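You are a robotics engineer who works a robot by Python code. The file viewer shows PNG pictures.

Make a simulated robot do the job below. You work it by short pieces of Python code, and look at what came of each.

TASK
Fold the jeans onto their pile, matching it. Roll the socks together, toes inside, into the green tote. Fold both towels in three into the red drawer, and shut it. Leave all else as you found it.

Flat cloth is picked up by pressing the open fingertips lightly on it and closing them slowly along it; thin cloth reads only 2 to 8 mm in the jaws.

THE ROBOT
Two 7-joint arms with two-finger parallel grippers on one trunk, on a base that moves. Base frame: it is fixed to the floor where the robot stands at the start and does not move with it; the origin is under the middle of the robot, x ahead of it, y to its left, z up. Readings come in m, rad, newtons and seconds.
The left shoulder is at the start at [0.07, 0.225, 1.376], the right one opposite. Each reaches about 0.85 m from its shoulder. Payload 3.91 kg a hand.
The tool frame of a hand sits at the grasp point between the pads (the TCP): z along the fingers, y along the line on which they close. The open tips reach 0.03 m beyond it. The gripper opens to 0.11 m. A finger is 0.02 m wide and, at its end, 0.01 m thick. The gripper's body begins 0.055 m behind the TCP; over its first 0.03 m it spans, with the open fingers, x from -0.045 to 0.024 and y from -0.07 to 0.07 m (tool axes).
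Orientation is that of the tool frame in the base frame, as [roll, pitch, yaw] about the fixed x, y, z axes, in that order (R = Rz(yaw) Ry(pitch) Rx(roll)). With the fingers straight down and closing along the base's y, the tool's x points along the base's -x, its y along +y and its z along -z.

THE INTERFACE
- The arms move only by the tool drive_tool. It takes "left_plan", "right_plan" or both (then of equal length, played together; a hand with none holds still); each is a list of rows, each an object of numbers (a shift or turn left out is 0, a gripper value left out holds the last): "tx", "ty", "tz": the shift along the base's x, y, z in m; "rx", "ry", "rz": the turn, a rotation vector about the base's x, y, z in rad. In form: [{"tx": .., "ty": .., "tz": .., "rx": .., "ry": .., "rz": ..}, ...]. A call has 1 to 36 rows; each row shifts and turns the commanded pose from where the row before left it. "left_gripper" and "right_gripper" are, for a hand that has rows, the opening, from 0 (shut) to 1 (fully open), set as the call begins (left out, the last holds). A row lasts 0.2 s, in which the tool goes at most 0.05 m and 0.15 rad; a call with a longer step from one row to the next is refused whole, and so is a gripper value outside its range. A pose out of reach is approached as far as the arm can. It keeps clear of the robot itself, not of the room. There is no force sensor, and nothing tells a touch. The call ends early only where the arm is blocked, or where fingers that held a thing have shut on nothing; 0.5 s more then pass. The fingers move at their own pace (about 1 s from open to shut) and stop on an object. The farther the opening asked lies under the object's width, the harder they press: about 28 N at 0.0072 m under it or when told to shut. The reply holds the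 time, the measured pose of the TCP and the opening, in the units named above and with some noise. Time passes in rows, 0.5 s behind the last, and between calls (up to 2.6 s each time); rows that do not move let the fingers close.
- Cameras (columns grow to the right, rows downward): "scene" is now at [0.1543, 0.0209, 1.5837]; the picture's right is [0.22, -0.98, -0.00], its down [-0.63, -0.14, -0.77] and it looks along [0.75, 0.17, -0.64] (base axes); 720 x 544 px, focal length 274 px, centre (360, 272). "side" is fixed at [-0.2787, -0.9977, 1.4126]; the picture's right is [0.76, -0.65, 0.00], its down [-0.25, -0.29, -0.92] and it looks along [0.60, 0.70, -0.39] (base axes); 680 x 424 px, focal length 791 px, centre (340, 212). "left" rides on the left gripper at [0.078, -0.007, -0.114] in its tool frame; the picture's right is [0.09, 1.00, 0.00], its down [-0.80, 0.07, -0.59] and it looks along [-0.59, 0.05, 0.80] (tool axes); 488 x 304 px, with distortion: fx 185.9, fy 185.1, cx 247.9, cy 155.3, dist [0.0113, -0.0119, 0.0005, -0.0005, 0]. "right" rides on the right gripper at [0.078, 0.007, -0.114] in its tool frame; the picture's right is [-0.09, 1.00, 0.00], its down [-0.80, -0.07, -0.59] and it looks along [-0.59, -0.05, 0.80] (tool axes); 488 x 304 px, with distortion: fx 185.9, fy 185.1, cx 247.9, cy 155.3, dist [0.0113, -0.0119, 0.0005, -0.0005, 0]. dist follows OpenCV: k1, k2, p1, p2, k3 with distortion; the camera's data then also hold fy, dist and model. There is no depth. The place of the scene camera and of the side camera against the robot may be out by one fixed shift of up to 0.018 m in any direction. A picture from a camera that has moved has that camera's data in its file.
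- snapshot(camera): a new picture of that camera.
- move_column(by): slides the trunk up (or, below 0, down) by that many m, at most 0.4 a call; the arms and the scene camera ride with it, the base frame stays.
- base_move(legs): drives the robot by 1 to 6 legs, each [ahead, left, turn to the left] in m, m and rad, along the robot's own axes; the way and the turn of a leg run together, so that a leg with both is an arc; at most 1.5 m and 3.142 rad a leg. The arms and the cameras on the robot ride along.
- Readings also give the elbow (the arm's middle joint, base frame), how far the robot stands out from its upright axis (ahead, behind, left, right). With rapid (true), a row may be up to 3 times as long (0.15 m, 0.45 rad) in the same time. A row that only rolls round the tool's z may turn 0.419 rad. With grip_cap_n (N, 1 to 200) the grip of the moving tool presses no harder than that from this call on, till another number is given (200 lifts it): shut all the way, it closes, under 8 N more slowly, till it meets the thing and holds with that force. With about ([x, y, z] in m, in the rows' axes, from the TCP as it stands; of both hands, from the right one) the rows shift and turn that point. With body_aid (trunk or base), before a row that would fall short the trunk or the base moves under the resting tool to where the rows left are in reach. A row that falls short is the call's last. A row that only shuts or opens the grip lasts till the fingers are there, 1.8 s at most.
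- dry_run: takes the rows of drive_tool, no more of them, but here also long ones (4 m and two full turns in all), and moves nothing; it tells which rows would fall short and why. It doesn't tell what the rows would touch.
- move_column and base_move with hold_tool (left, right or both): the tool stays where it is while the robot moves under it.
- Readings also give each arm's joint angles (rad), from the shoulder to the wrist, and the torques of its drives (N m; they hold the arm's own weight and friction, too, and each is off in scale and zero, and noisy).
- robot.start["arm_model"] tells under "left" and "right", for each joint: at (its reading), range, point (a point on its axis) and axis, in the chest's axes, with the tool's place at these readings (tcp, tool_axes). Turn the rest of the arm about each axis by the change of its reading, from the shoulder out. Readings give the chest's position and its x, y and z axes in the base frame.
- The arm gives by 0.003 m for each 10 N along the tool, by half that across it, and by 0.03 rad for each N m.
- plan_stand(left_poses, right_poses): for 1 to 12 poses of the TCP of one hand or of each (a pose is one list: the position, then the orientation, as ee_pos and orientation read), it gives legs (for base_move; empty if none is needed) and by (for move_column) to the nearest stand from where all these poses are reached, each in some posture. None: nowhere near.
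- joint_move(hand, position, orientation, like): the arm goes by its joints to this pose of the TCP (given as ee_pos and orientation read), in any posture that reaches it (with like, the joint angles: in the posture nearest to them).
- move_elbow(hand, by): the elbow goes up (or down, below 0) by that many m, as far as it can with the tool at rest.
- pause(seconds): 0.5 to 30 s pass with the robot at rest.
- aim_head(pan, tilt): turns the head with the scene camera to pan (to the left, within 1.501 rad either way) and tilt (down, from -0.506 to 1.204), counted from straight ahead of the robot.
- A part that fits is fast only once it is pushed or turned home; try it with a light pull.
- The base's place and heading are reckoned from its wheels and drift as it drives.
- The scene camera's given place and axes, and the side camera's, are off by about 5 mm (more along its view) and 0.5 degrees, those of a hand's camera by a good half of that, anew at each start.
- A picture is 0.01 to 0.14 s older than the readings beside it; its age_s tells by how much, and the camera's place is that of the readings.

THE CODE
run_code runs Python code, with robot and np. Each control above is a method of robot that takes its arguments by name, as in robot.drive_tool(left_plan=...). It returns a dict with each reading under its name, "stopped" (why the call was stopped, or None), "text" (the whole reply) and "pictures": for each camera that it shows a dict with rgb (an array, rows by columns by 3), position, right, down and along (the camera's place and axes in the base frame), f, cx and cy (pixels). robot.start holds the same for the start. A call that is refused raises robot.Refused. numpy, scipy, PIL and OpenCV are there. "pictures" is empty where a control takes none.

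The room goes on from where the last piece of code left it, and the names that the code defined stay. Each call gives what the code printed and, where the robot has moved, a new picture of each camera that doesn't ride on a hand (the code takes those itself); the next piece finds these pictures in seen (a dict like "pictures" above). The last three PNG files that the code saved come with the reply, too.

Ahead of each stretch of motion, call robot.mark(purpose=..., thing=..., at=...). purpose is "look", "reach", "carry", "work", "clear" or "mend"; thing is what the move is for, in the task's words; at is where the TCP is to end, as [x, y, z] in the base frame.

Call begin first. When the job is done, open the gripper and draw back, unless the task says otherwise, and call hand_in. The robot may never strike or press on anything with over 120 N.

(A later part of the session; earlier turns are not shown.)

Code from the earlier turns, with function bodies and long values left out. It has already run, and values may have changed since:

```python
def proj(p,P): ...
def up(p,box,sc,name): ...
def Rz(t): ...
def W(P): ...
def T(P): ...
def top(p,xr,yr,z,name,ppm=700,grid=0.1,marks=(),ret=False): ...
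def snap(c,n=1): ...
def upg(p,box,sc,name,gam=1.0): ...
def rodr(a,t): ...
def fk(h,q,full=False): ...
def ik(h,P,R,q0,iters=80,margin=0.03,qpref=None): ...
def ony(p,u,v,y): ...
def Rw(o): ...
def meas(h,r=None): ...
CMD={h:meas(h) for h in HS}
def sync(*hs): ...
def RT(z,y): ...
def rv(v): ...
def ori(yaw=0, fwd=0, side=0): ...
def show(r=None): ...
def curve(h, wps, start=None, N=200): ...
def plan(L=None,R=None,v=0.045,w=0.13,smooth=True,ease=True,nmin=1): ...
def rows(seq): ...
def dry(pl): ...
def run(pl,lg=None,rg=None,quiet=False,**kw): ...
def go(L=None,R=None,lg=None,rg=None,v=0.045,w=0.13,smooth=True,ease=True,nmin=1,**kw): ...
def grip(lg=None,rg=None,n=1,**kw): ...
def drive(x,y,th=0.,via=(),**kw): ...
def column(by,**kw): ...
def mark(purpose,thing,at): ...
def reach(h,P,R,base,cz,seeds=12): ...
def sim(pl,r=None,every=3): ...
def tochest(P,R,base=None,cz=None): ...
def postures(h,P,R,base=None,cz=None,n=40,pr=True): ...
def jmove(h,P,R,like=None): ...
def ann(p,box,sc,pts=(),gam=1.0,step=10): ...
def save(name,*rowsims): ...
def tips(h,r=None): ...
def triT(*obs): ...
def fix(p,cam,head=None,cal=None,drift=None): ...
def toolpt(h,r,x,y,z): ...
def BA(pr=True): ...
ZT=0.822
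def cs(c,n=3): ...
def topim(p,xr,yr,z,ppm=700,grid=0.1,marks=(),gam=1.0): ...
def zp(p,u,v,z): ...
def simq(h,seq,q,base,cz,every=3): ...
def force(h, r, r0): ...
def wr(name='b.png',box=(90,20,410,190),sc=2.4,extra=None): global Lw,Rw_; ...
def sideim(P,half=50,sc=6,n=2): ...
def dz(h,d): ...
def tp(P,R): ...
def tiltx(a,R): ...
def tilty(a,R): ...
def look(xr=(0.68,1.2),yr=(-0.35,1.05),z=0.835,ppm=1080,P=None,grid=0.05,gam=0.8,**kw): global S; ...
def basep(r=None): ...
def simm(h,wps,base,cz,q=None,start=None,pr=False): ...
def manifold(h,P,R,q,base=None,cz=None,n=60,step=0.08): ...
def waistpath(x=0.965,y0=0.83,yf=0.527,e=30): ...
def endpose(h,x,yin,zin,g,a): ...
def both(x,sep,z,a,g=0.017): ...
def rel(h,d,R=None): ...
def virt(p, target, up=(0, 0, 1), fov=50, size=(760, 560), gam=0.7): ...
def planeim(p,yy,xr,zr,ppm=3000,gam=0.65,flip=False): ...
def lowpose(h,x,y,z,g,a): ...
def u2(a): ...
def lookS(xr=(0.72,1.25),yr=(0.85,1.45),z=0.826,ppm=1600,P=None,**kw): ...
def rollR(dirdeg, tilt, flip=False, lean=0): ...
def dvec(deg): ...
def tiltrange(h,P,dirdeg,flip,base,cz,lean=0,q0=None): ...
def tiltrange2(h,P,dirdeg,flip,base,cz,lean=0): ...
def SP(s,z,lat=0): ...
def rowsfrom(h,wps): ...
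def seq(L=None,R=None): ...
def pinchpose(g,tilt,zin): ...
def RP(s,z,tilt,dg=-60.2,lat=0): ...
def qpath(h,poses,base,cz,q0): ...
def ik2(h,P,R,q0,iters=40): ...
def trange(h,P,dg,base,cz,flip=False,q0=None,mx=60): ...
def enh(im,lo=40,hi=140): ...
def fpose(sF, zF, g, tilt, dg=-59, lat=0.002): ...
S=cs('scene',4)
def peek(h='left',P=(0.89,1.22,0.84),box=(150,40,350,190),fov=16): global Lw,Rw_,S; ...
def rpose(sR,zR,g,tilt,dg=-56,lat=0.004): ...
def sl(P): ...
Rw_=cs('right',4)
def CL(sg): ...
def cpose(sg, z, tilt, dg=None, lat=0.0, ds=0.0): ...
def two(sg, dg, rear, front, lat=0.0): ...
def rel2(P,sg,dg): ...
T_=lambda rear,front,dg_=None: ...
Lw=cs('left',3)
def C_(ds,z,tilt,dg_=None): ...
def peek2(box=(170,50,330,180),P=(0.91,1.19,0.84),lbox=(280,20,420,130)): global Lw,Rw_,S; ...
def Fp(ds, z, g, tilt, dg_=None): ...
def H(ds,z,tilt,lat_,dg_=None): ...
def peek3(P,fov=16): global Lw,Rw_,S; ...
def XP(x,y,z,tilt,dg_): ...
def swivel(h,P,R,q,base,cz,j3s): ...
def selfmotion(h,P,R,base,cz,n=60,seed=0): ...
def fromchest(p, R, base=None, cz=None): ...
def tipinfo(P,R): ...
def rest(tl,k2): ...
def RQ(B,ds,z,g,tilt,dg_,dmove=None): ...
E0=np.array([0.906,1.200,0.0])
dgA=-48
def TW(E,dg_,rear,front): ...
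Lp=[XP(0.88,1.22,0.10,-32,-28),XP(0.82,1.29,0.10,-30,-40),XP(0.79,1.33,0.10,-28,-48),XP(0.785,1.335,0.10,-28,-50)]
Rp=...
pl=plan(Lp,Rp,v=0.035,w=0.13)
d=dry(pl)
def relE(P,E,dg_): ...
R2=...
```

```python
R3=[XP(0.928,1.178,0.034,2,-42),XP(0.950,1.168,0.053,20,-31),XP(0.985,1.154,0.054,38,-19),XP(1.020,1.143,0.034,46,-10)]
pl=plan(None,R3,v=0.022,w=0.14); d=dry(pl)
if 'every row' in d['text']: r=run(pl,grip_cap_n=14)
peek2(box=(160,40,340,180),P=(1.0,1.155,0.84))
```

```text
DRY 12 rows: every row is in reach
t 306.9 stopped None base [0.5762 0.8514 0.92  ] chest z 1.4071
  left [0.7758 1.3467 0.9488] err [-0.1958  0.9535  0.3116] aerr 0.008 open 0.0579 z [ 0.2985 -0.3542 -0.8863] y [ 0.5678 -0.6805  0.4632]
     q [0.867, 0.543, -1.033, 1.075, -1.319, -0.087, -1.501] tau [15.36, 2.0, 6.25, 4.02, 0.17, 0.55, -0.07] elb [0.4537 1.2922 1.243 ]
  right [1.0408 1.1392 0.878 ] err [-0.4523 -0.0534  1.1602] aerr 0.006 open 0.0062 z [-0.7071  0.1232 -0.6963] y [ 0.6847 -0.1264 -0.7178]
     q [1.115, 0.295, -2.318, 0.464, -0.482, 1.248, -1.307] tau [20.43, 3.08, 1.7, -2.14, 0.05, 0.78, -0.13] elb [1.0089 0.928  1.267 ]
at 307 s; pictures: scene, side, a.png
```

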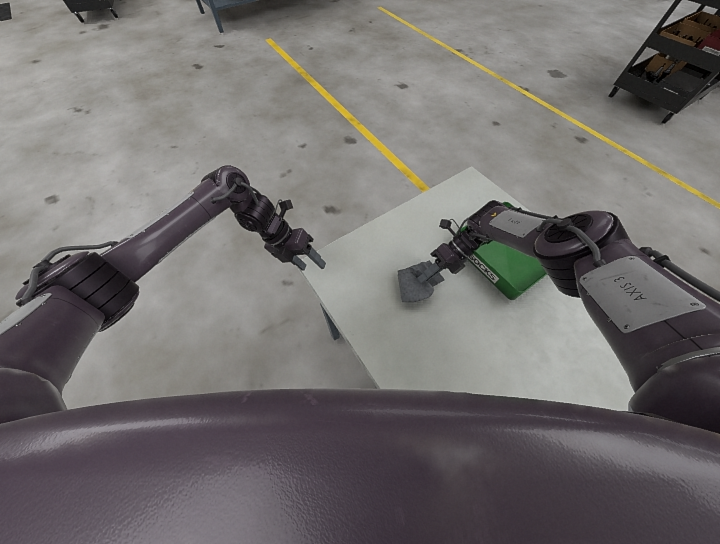

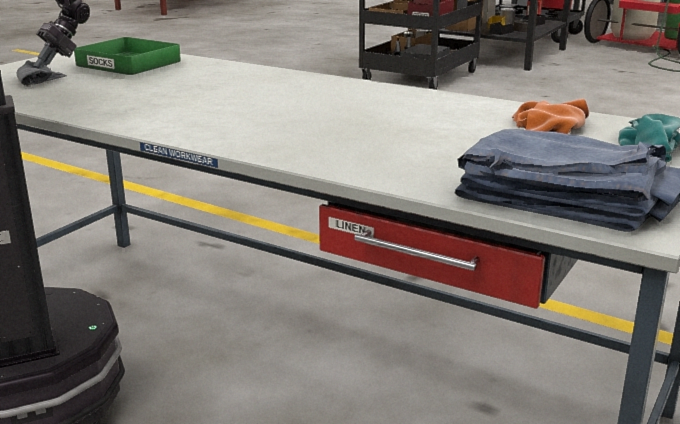

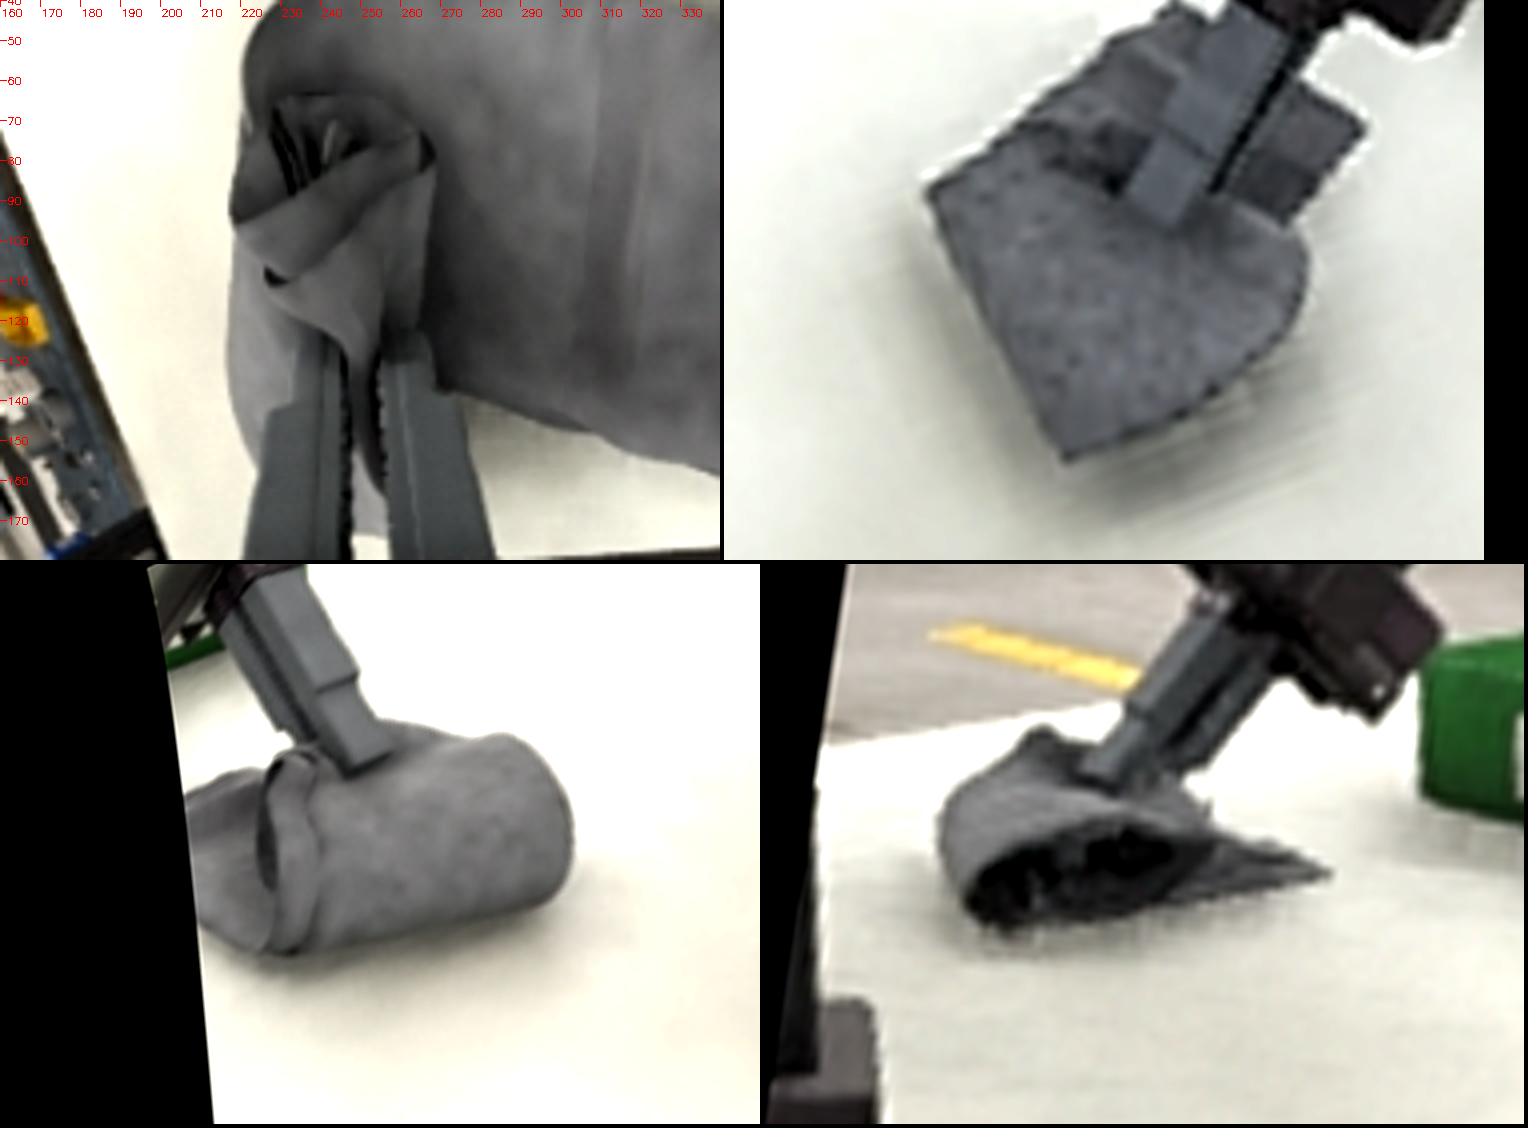

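```python
t1=topim(S,(0.88,1.16),(1.02,1.28),0.835,ppm=2800,grid=0.05)
t2=topim(Lw,(0.88,1.16),(1.02,1.28),0.835,ppm=2800,grid=0.05)
save('a.png',[enh(t1,20,190),enh(t2,20,190)])
save('b.png',[enh(ann(Rw_,(190,0,400,200),4),15,170)])
```

```text
at 307 s; pictures: a.png, b.png
```

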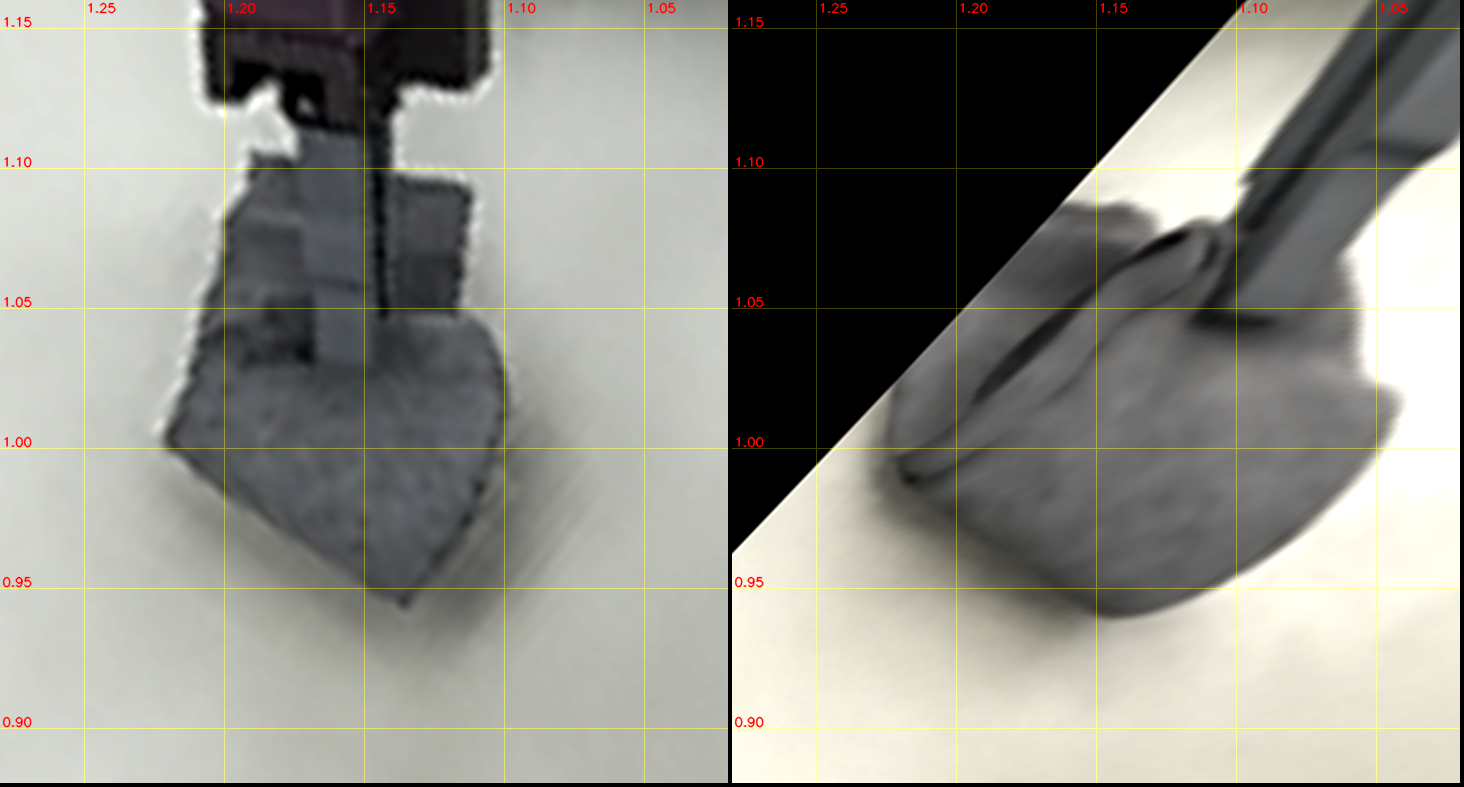

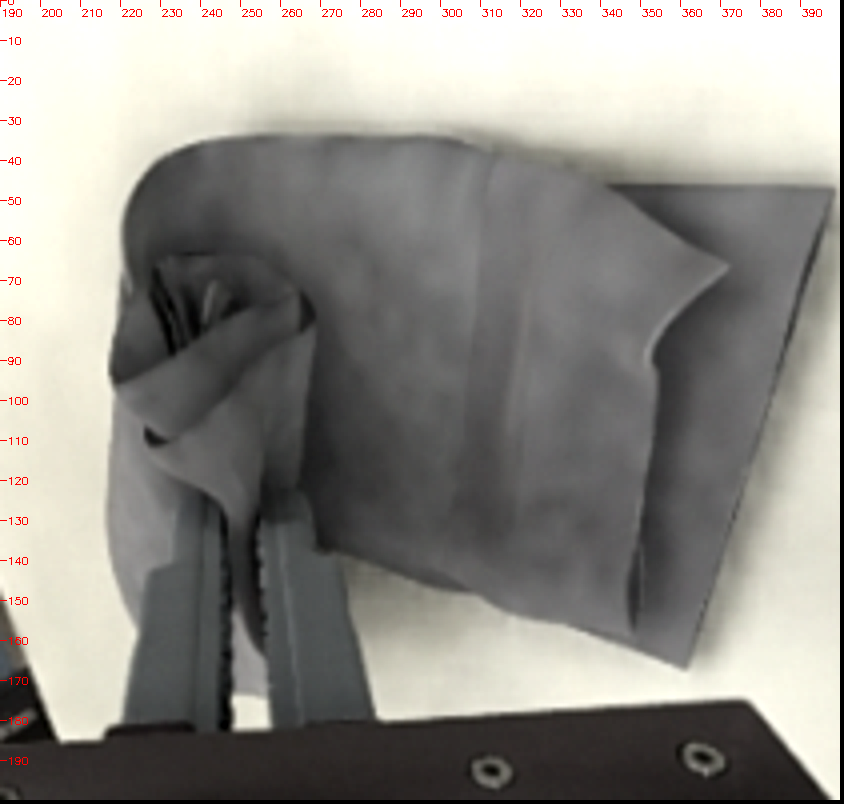

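```python
B1=np.array([1.020,1.143,0.0])
R4=[RQ(B1,0.0,0.036,0.010,43,-10),RQ(B1,0.004,0.038,0.026,35,-10),RQ(B1,0.012,0.038,0.034,27,-10),RQ(B1,0.022,0.036,0.034,19,-10),RQ(B1,0.028,0.036,0.034,11,-10),RQ(B1,0.024,0.052,0.034,4,-12),RQ(B1,0.005,0.070,0.034,-3,-15),RQ(B1,-0.018,0.072,0.034,-8,-18)]
pl=seq(None,R4); d=dry(pl)
if 'every row' in d['text']: r=run(pl,rg=0.034)
peek2(box=(160,40,340,180),P=(1.0,1.155,0.84))
t1=topim(S,(0.88,1.16),(1.02,1.28),0.84,ppm=2800,grid=0.05)
t2=topim(Rw_,(0.88,1.16),(1.02,1.28),0.84,ppm=2800,grid=0.05)
save('b.png',[enh(t1,20,190),enh(t2,20,190)])
```

```text
DRY 8 rows: every row is in reach
t 309.0 stopped None base [0.5749 0.8526 0.92  ] chest z 1.4065
  left [0.7751 1.3477 0.9485] err [-0.8388  1.8951  0.0116] aerr 0.006 open 0.0579 z [ 0.2996 -0.3556 -0.8853] y [ 0.5672 -0.6798  0.465 ]
     q [0.869, 0.543, -1.033, 1.075, -1.321, -0.087, -1.501] tau [15.24, 2.33, 6.45, 4.32, 0.22, 0.51, -0.07] elb [0.4537 1.2922 1.243 ]
  right [1.0124 1.1444 0.9283] err [-2.483  -0.2325  2.226 ] aerr 0.002 open 0.0341 z [ 0.1304 -0.0424 -0.9905] y [ 0.942  -0.3063  0.1372]
     q [1.442, 0.401, -2.129, 1.374, -1.031, -0.117, -0.899] tau [19.17, 1.19, 5.49, 0.17, -0.39, 0.02, -0.12] elb [1.0459 0.9288 1.36  ]
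at 309 s; pictures: scene, side, a.png, b.png
```

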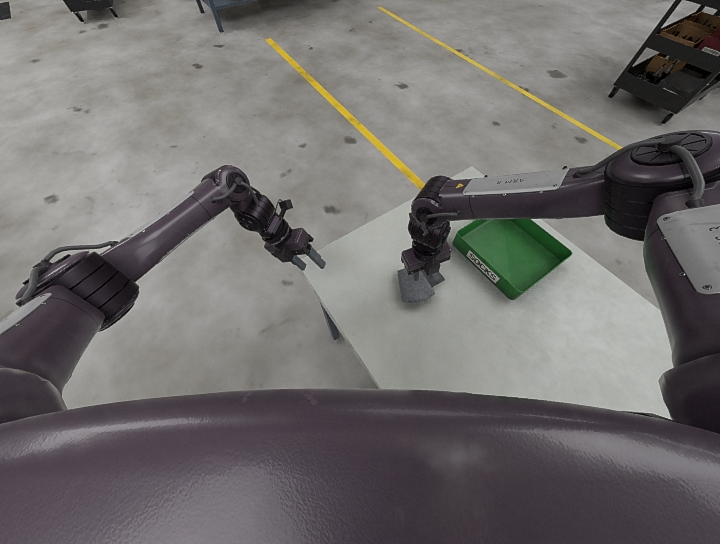

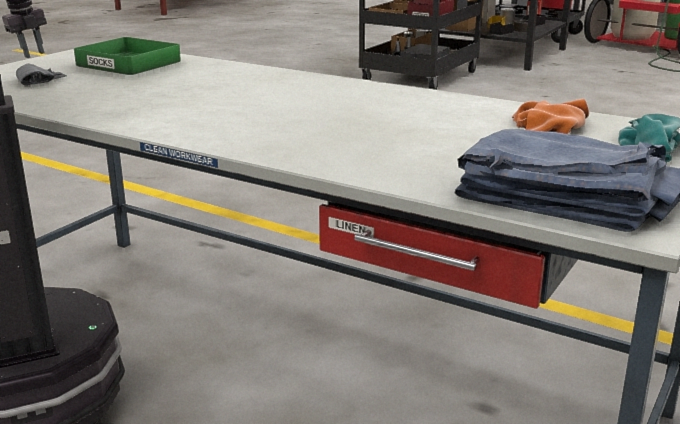

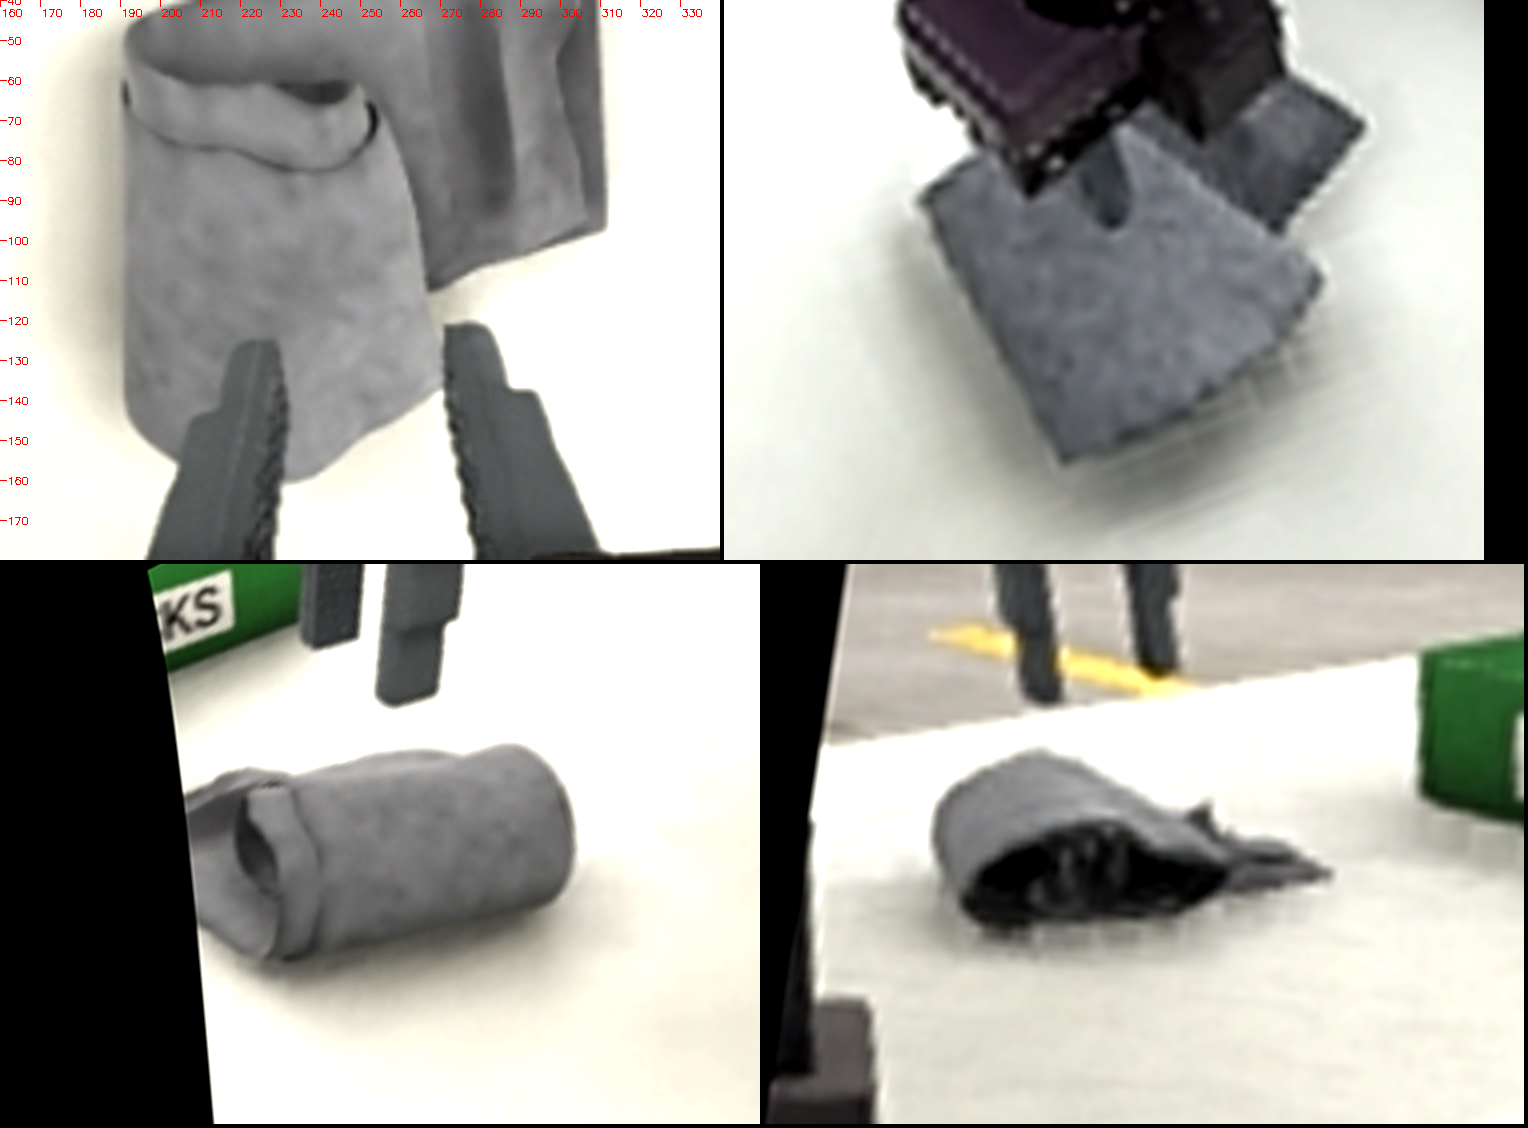

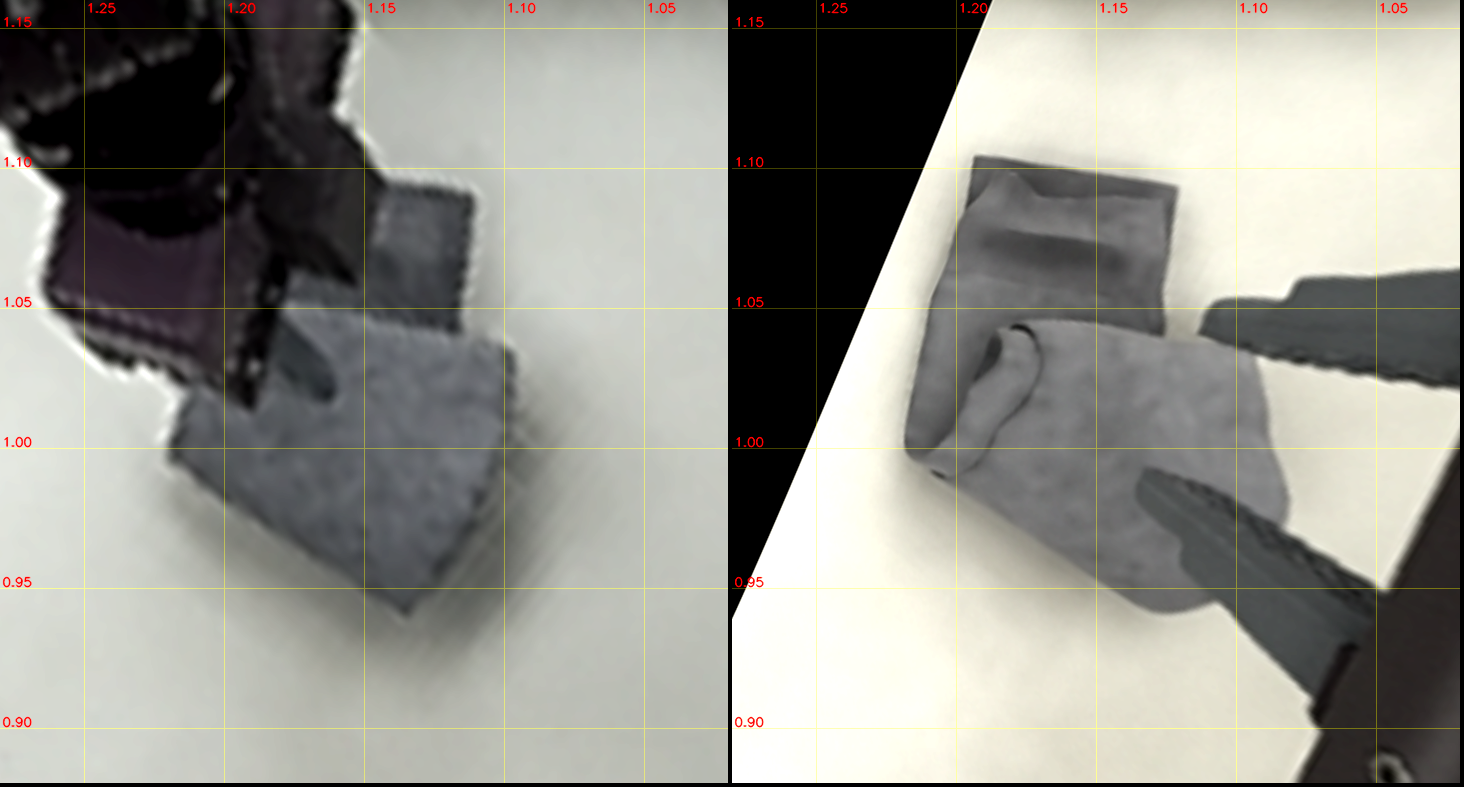

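```python
E1=np.array([1.005,1.161,0.0]); dgB=-20
mark('reach','socks (roll)',(1.005,1.161,0.856))
R1=[TW(E1,dgB,(-0.052,0.058),(0.056,0.068)),TW(E1,dgB,(-0.054,0.035),(0.054,0.043)),TW(E1,dgB,(-0.054,0.001),(0.054,0.008))]
pl=plan(None,R1,v=0.014,w=0.1,nmin=7); d=dry(pl)
if 'every row' in d['text']:
    r=run(pl,rg=0.108,quiet=True,grip_cap_n=200)
    a0=enh(ann(cs('right',2),(160,40,340,180),4),25,160)
    mark('carry','socks (roll) to the green tote',(1.33,1.08,0.88))
    R2=[TW(E1,dgB,(-0.054,0.001+k),(0.054,0.008+k)) for k in (0,0.001,0.003,0.005,0.007,0.008)]
    r=run(seq(None,R2),rg=0.0,grip_cap_n=10)
    peek2(box=(160,40,340,180),P=(1.0,1.155,0.85)); save('b.png',[a0])
```

```text
DRY 9 rows: every row is in reach
t 318.4 stopped None base [0.5756 0.8517 0.92  ] chest z 1.4065
  left [0.7755 1.3468 0.9488] err [-0.4815  1.0452  0.3116] aerr 0.006 open 0.0579 z [ 0.2996 -0.3556 -0.8853] y [ 0.5672 -0.6798  0.465 ]
     q [0.867, 0.543, -1.033, 1.077, -1.321, -0.087, -1.499] tau [15.48, 2.21, 6.35, 3.76, 0.17, 0.55, -0.05] elb [0.4527 1.2925 1.243 ]
  right [1.0032 1.162  0.8656] err [-0.0108  0.3292  1.1628] aerr 0.004 open 0.0222 z [ 0.0618 -0.0248 -0.9978] y [ 0.9365 -0.3443  0.0665]
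     q [1.283, 0.293, -2.126, 1.108, -0.918, -0.044, -0.969] tau [20.26, 1.37, 4.51, 0.22, -0.3, 0.09, -0.1] elb [1.0201 0.9465 1.314 ]
at 320 s; pictures: scene, side, a.png, b.png
```

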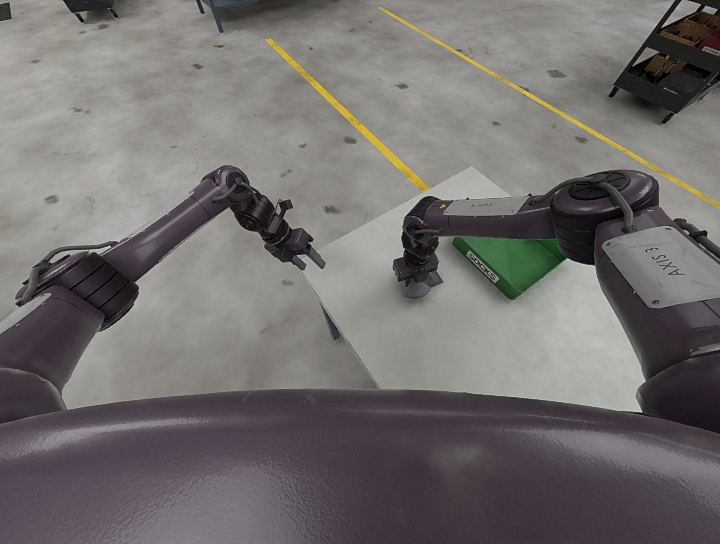

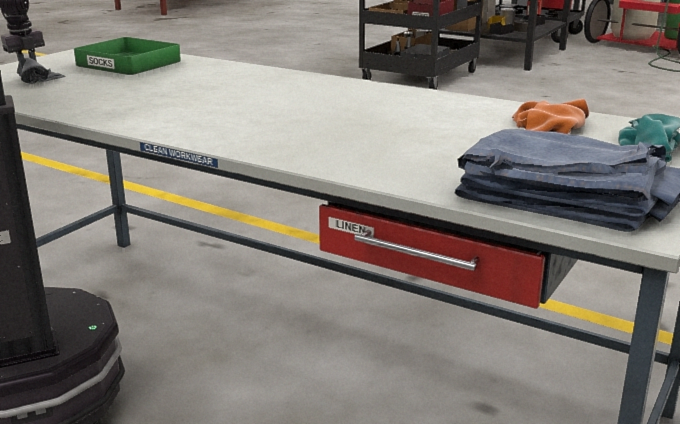

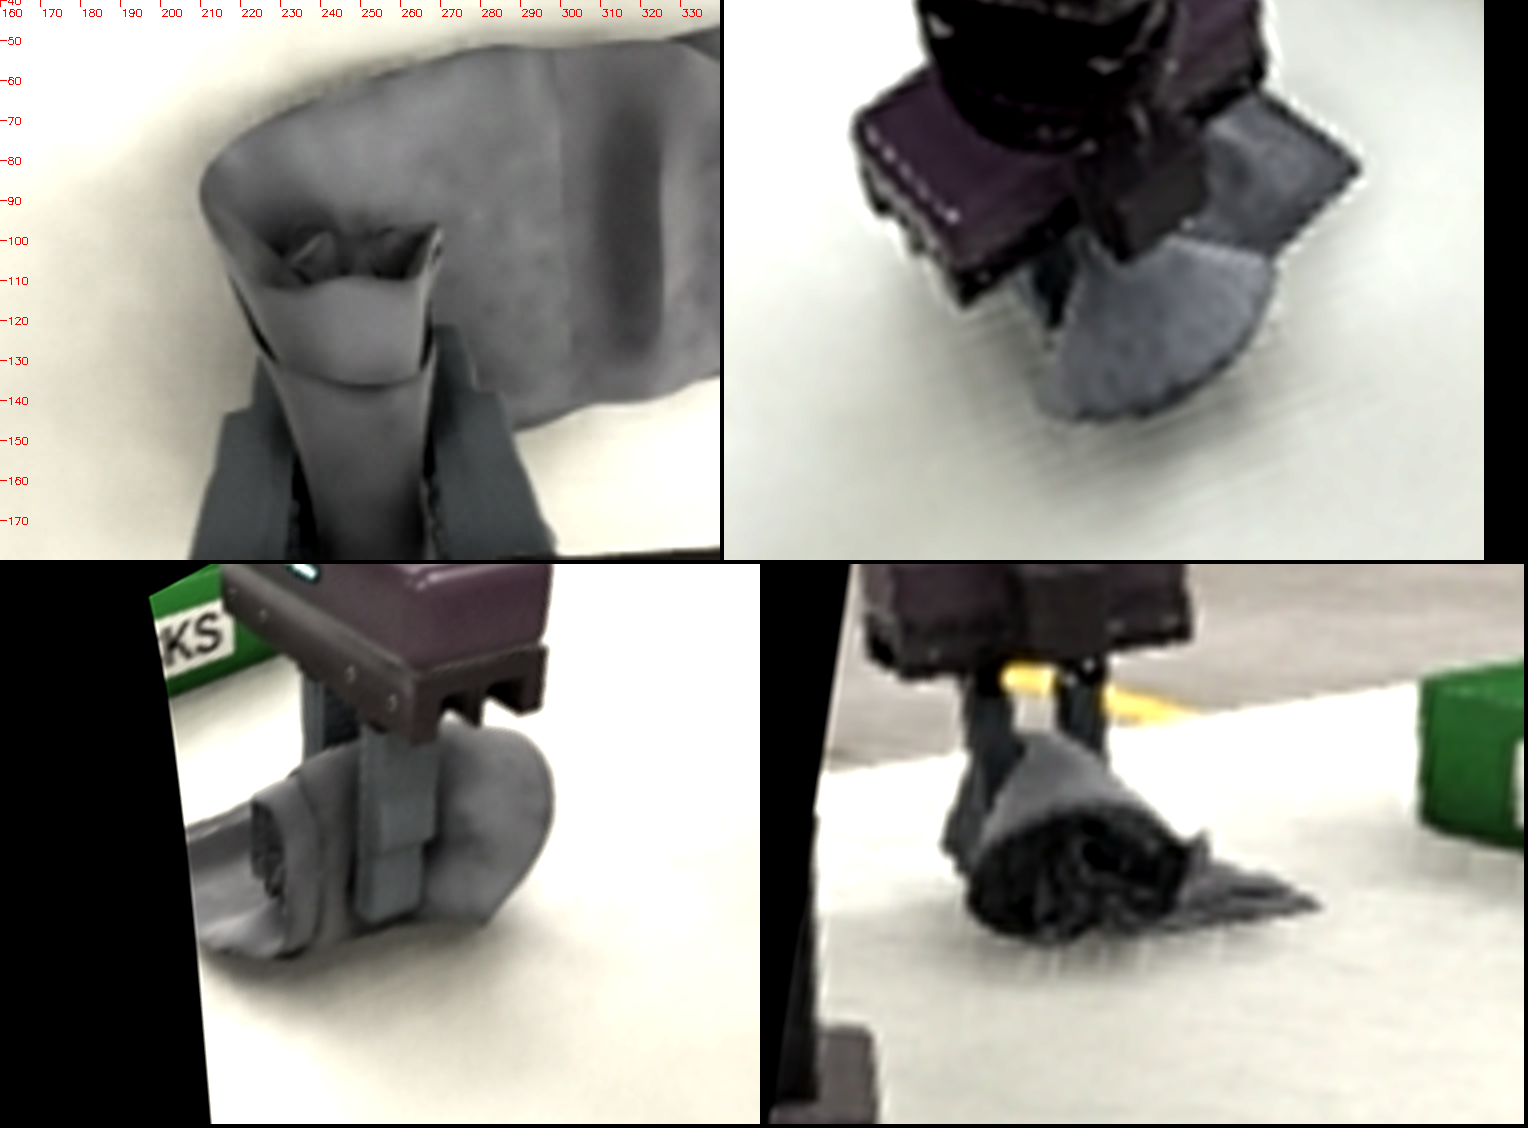

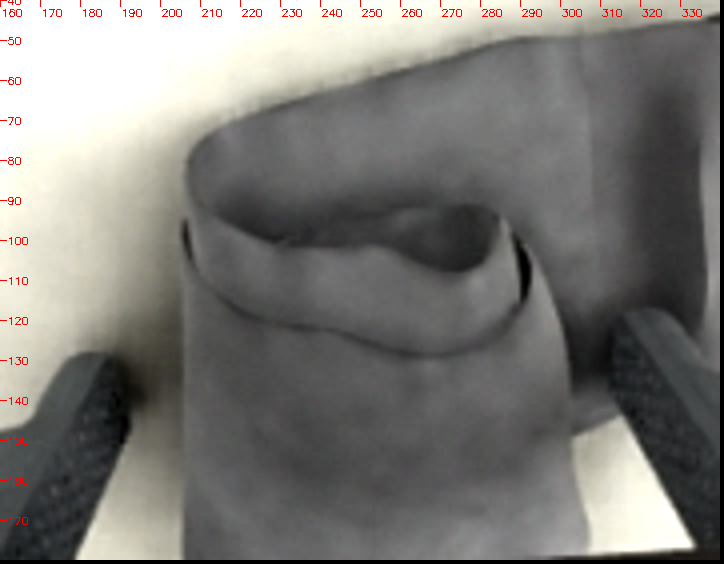

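```python
t1=topim(S,(1.15,1.52),(0.88,1.28),0.897,ppm=1900,grid=0.05)
t2=topim(S,(1.15,1.52),(0.88,1.28),0.826,ppm=1900,grid=0.05)
save('a.png',[t1,t2])
Sd=cs('side',4)
save('b.png',[ann(Sd,(65,25,195,85),8)],[ann(seen['scene'],(440,190,590,310),5)])
```

```text
at 320 s; pictures: a.png, b.png
```

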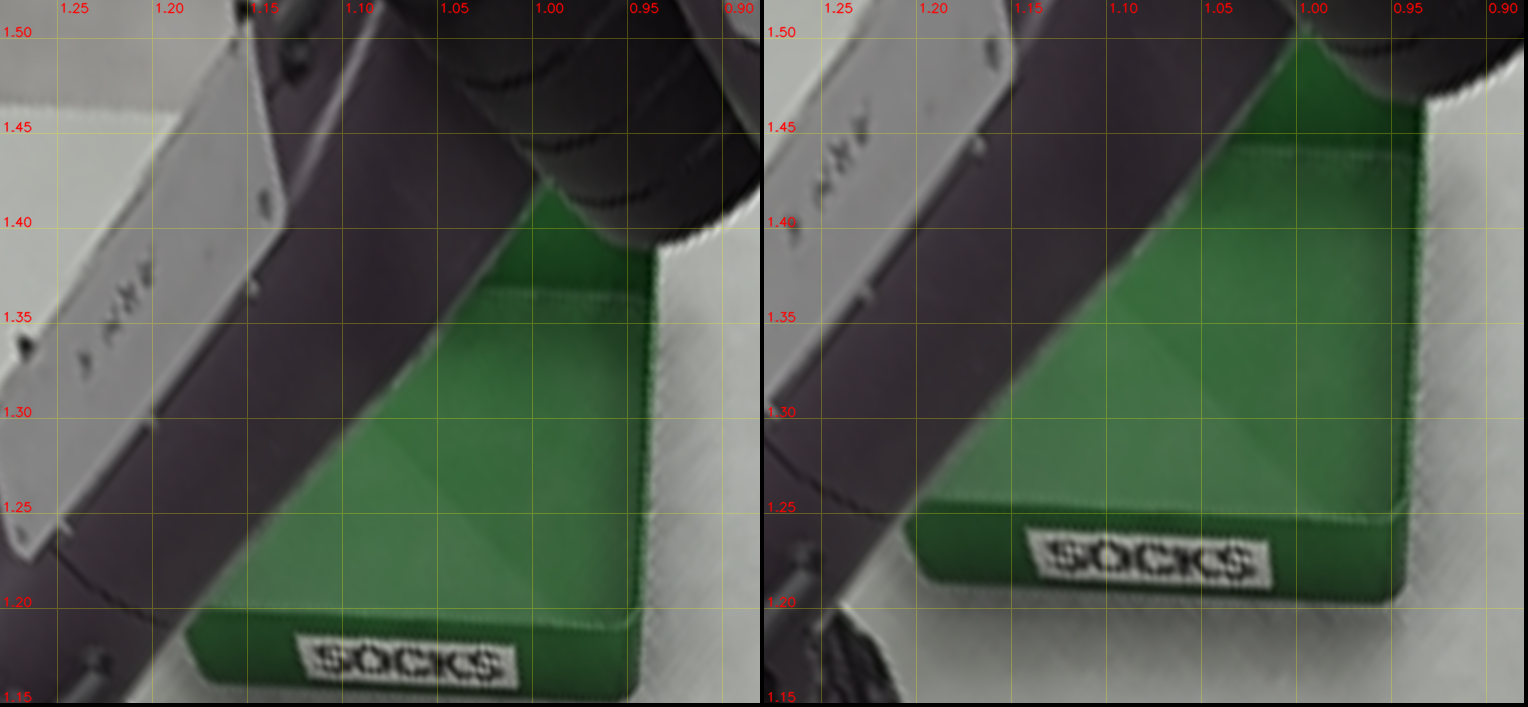

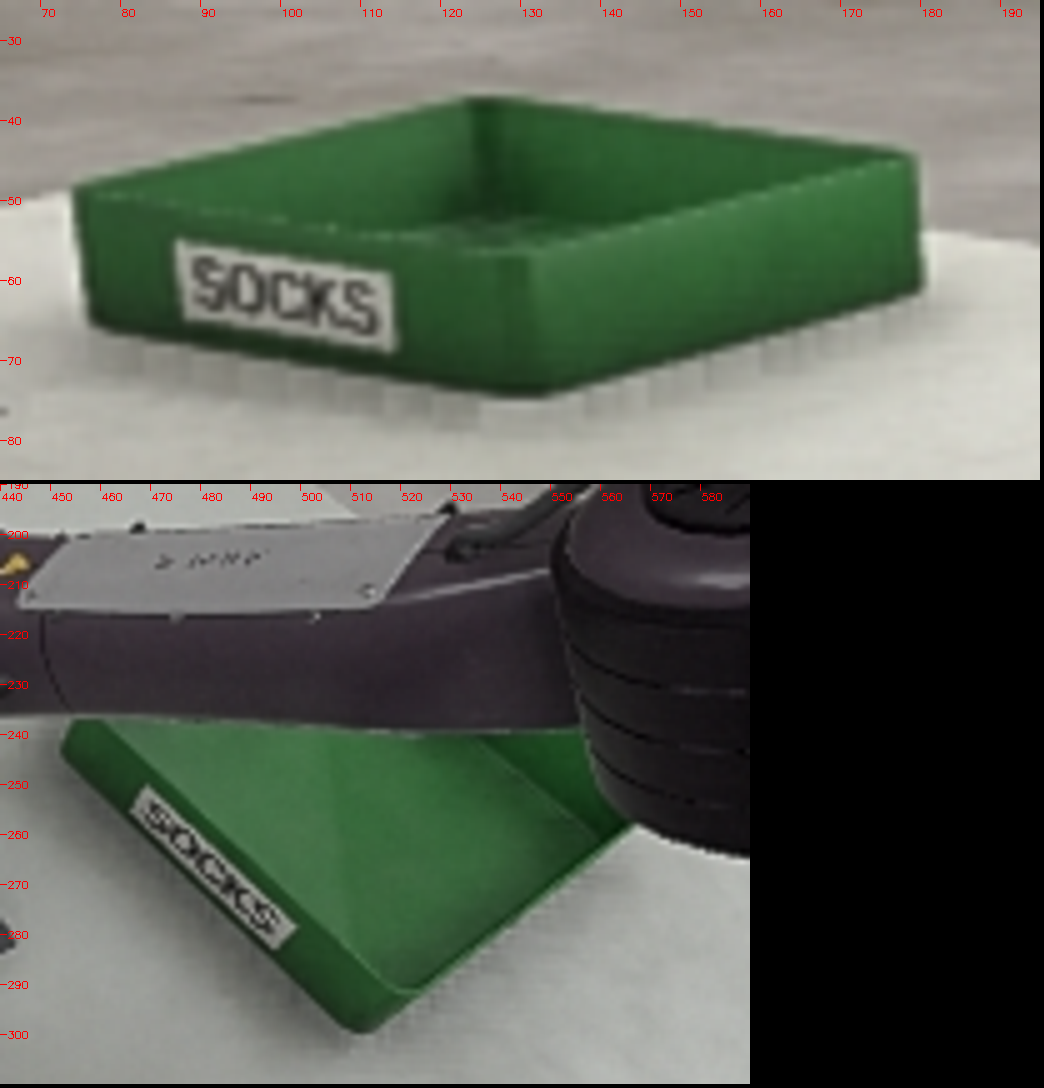

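```python
Rp=[XP(1.010,1.160,0.07,-2,-28),XP(1.06,1.148,0.16,3,-60),XP(1.17,1.11,0.205,11,-112),XP(1.27,1.075,0.21,18,-160),XP(1.305,1.07,0.205,20,-182)]
Lp=[XP(0.775,1.335,0.13,-24,-50),XP(0.76,1.33,0.17,-18,-50),XP(0.745,1.32,0.21,-10,-50),XP(0.735,1.315,0.235,-4,-50),XP(0.73,1.31,0.245,0,-50)]
pl=plan(Lp,Rp,v=0.04,w=0.145); d=dry(pl)
if 'every row' in d['text']: r=run(pl)
peek2(box=(160,40,360,200),P=(1.30,1.07,1.0))
```

```text
DRY 23 rows: every row is in reach
t 325.6 stopped None base [0.5769 0.8505 0.92  ] chest z 1.4047
  left [0.7296 1.311  1.0975] err [-0.3713  1.0308  0.5   ] aerr 0.003 open 0.0579 z [-0.0026 -0.0001 -1.    ] y [ 0.6414 -0.7672 -0.0016]
     q [1.7, 0.674, -1.871, 1.82, -1.333, 0.04, -0.66] tau [14.33, -0.15, 7.5, -1.02, 0.16, 0.04, -0.09] elb [0.4493 1.3408 1.431 ]
  right [1.294  1.0703 1.0561] err [-0.7818 -0.0335  0.9092] aerr 0.000 open 0.0176 z [ 0.3414 -0.0119 -0.9399] y [-0.9393  0.0327 -0.3416]
     q [1.433, 0.836, -1.667, 1.079, -1.218, -0.316, 1.183] tau [19.96, 2.23, 6.35, 0.83, 0.11, -0.31, -0.02] elb [1.0912 0.8113 1.373 ]
at 326 s; pictures: scene, side, a.png
```

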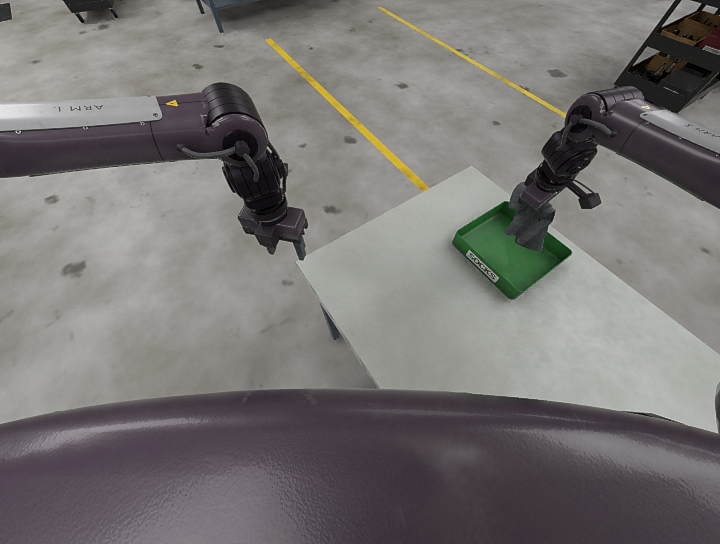

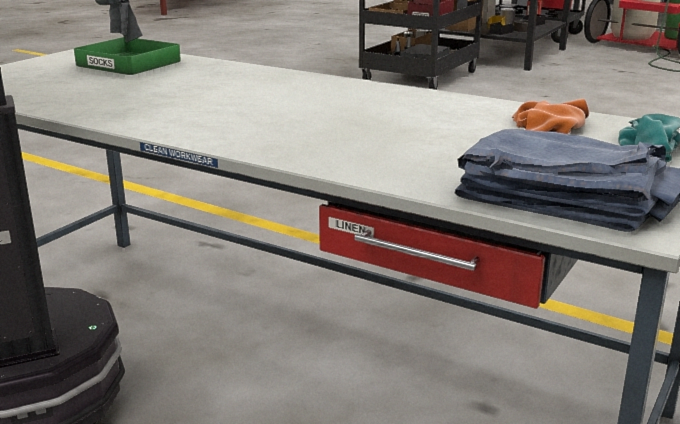

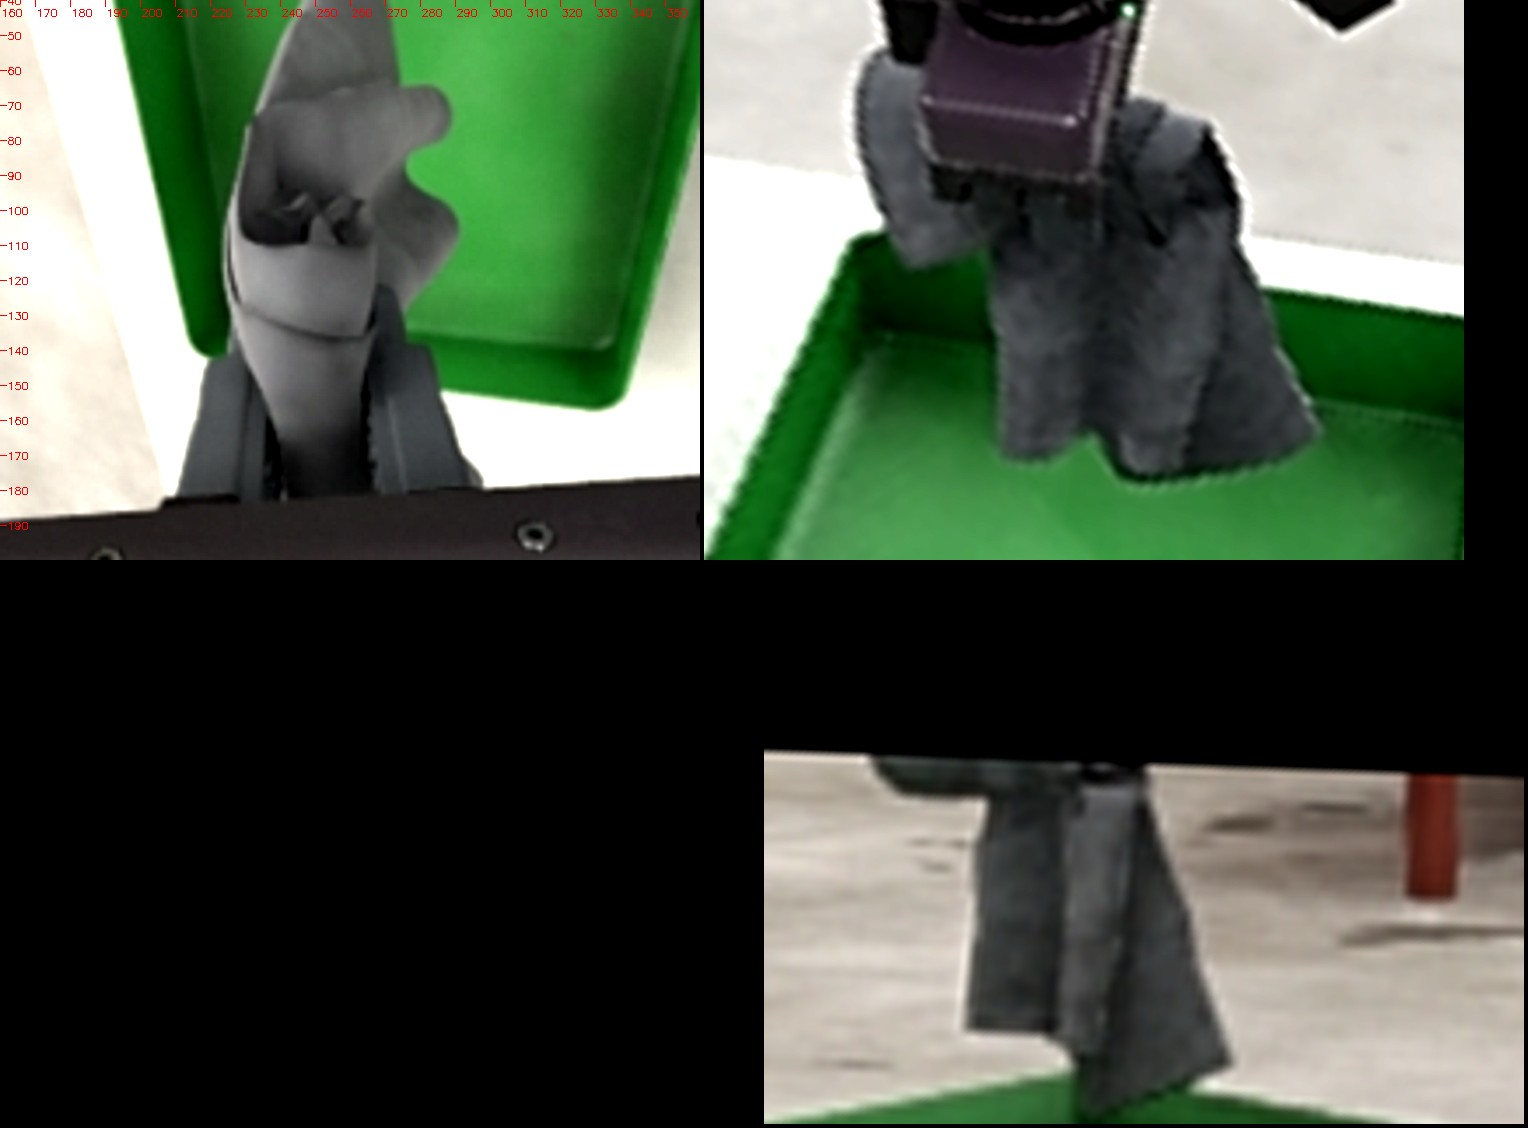

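```python
r=go(None,[XP(1.262,1.07,0.205,12,-182)],v=0.03,quiet=True)
r=column(-0.08)
peek2(box=(160,20,360,200),P=(1.27,1.07,0.89))
print(CMD['right'][0],meas('right')[0])
```

```text
t 329.4 stopped None base [0.5766 0.8502 0.92  ] chest z 1.3271
  left [0.7288 1.3109 1.0182] err [0. 0. 0.] aerr 0.000 open 0.0579 z [-0.001   0.0012 -1.    ] y [ 0.6414 -0.7672 -0.0016]
     q [1.691, 0.675, -1.866, 1.819, -1.335, 0.033, -0.661] tau [14.26, -0.69, 7.56, -1.29, 0.2, -0.06, -0.09] elb [0.4493 1.3408 1.351 ]
  right [1.2557 1.0701 0.9781] err [0. 0. 0.] aerr 0.000 open 0.0174 z [ 0.2059 -0.008  -0.9785] y [-0.9778  0.038  -0.2061]
     q [1.424, 0.846, -1.623, 1.126, -1.311, -0.216, 1.229] tau [19.48, 3.25, 6.55, 1.3, 0.11, -0.24, 0.03] elb [1.0922 0.8078 1.295 ]
[1.2557 1.0701 0.9781] [1.2557 1.0701 0.9781]
at 330 s; pictures: scene, side, a.png
```

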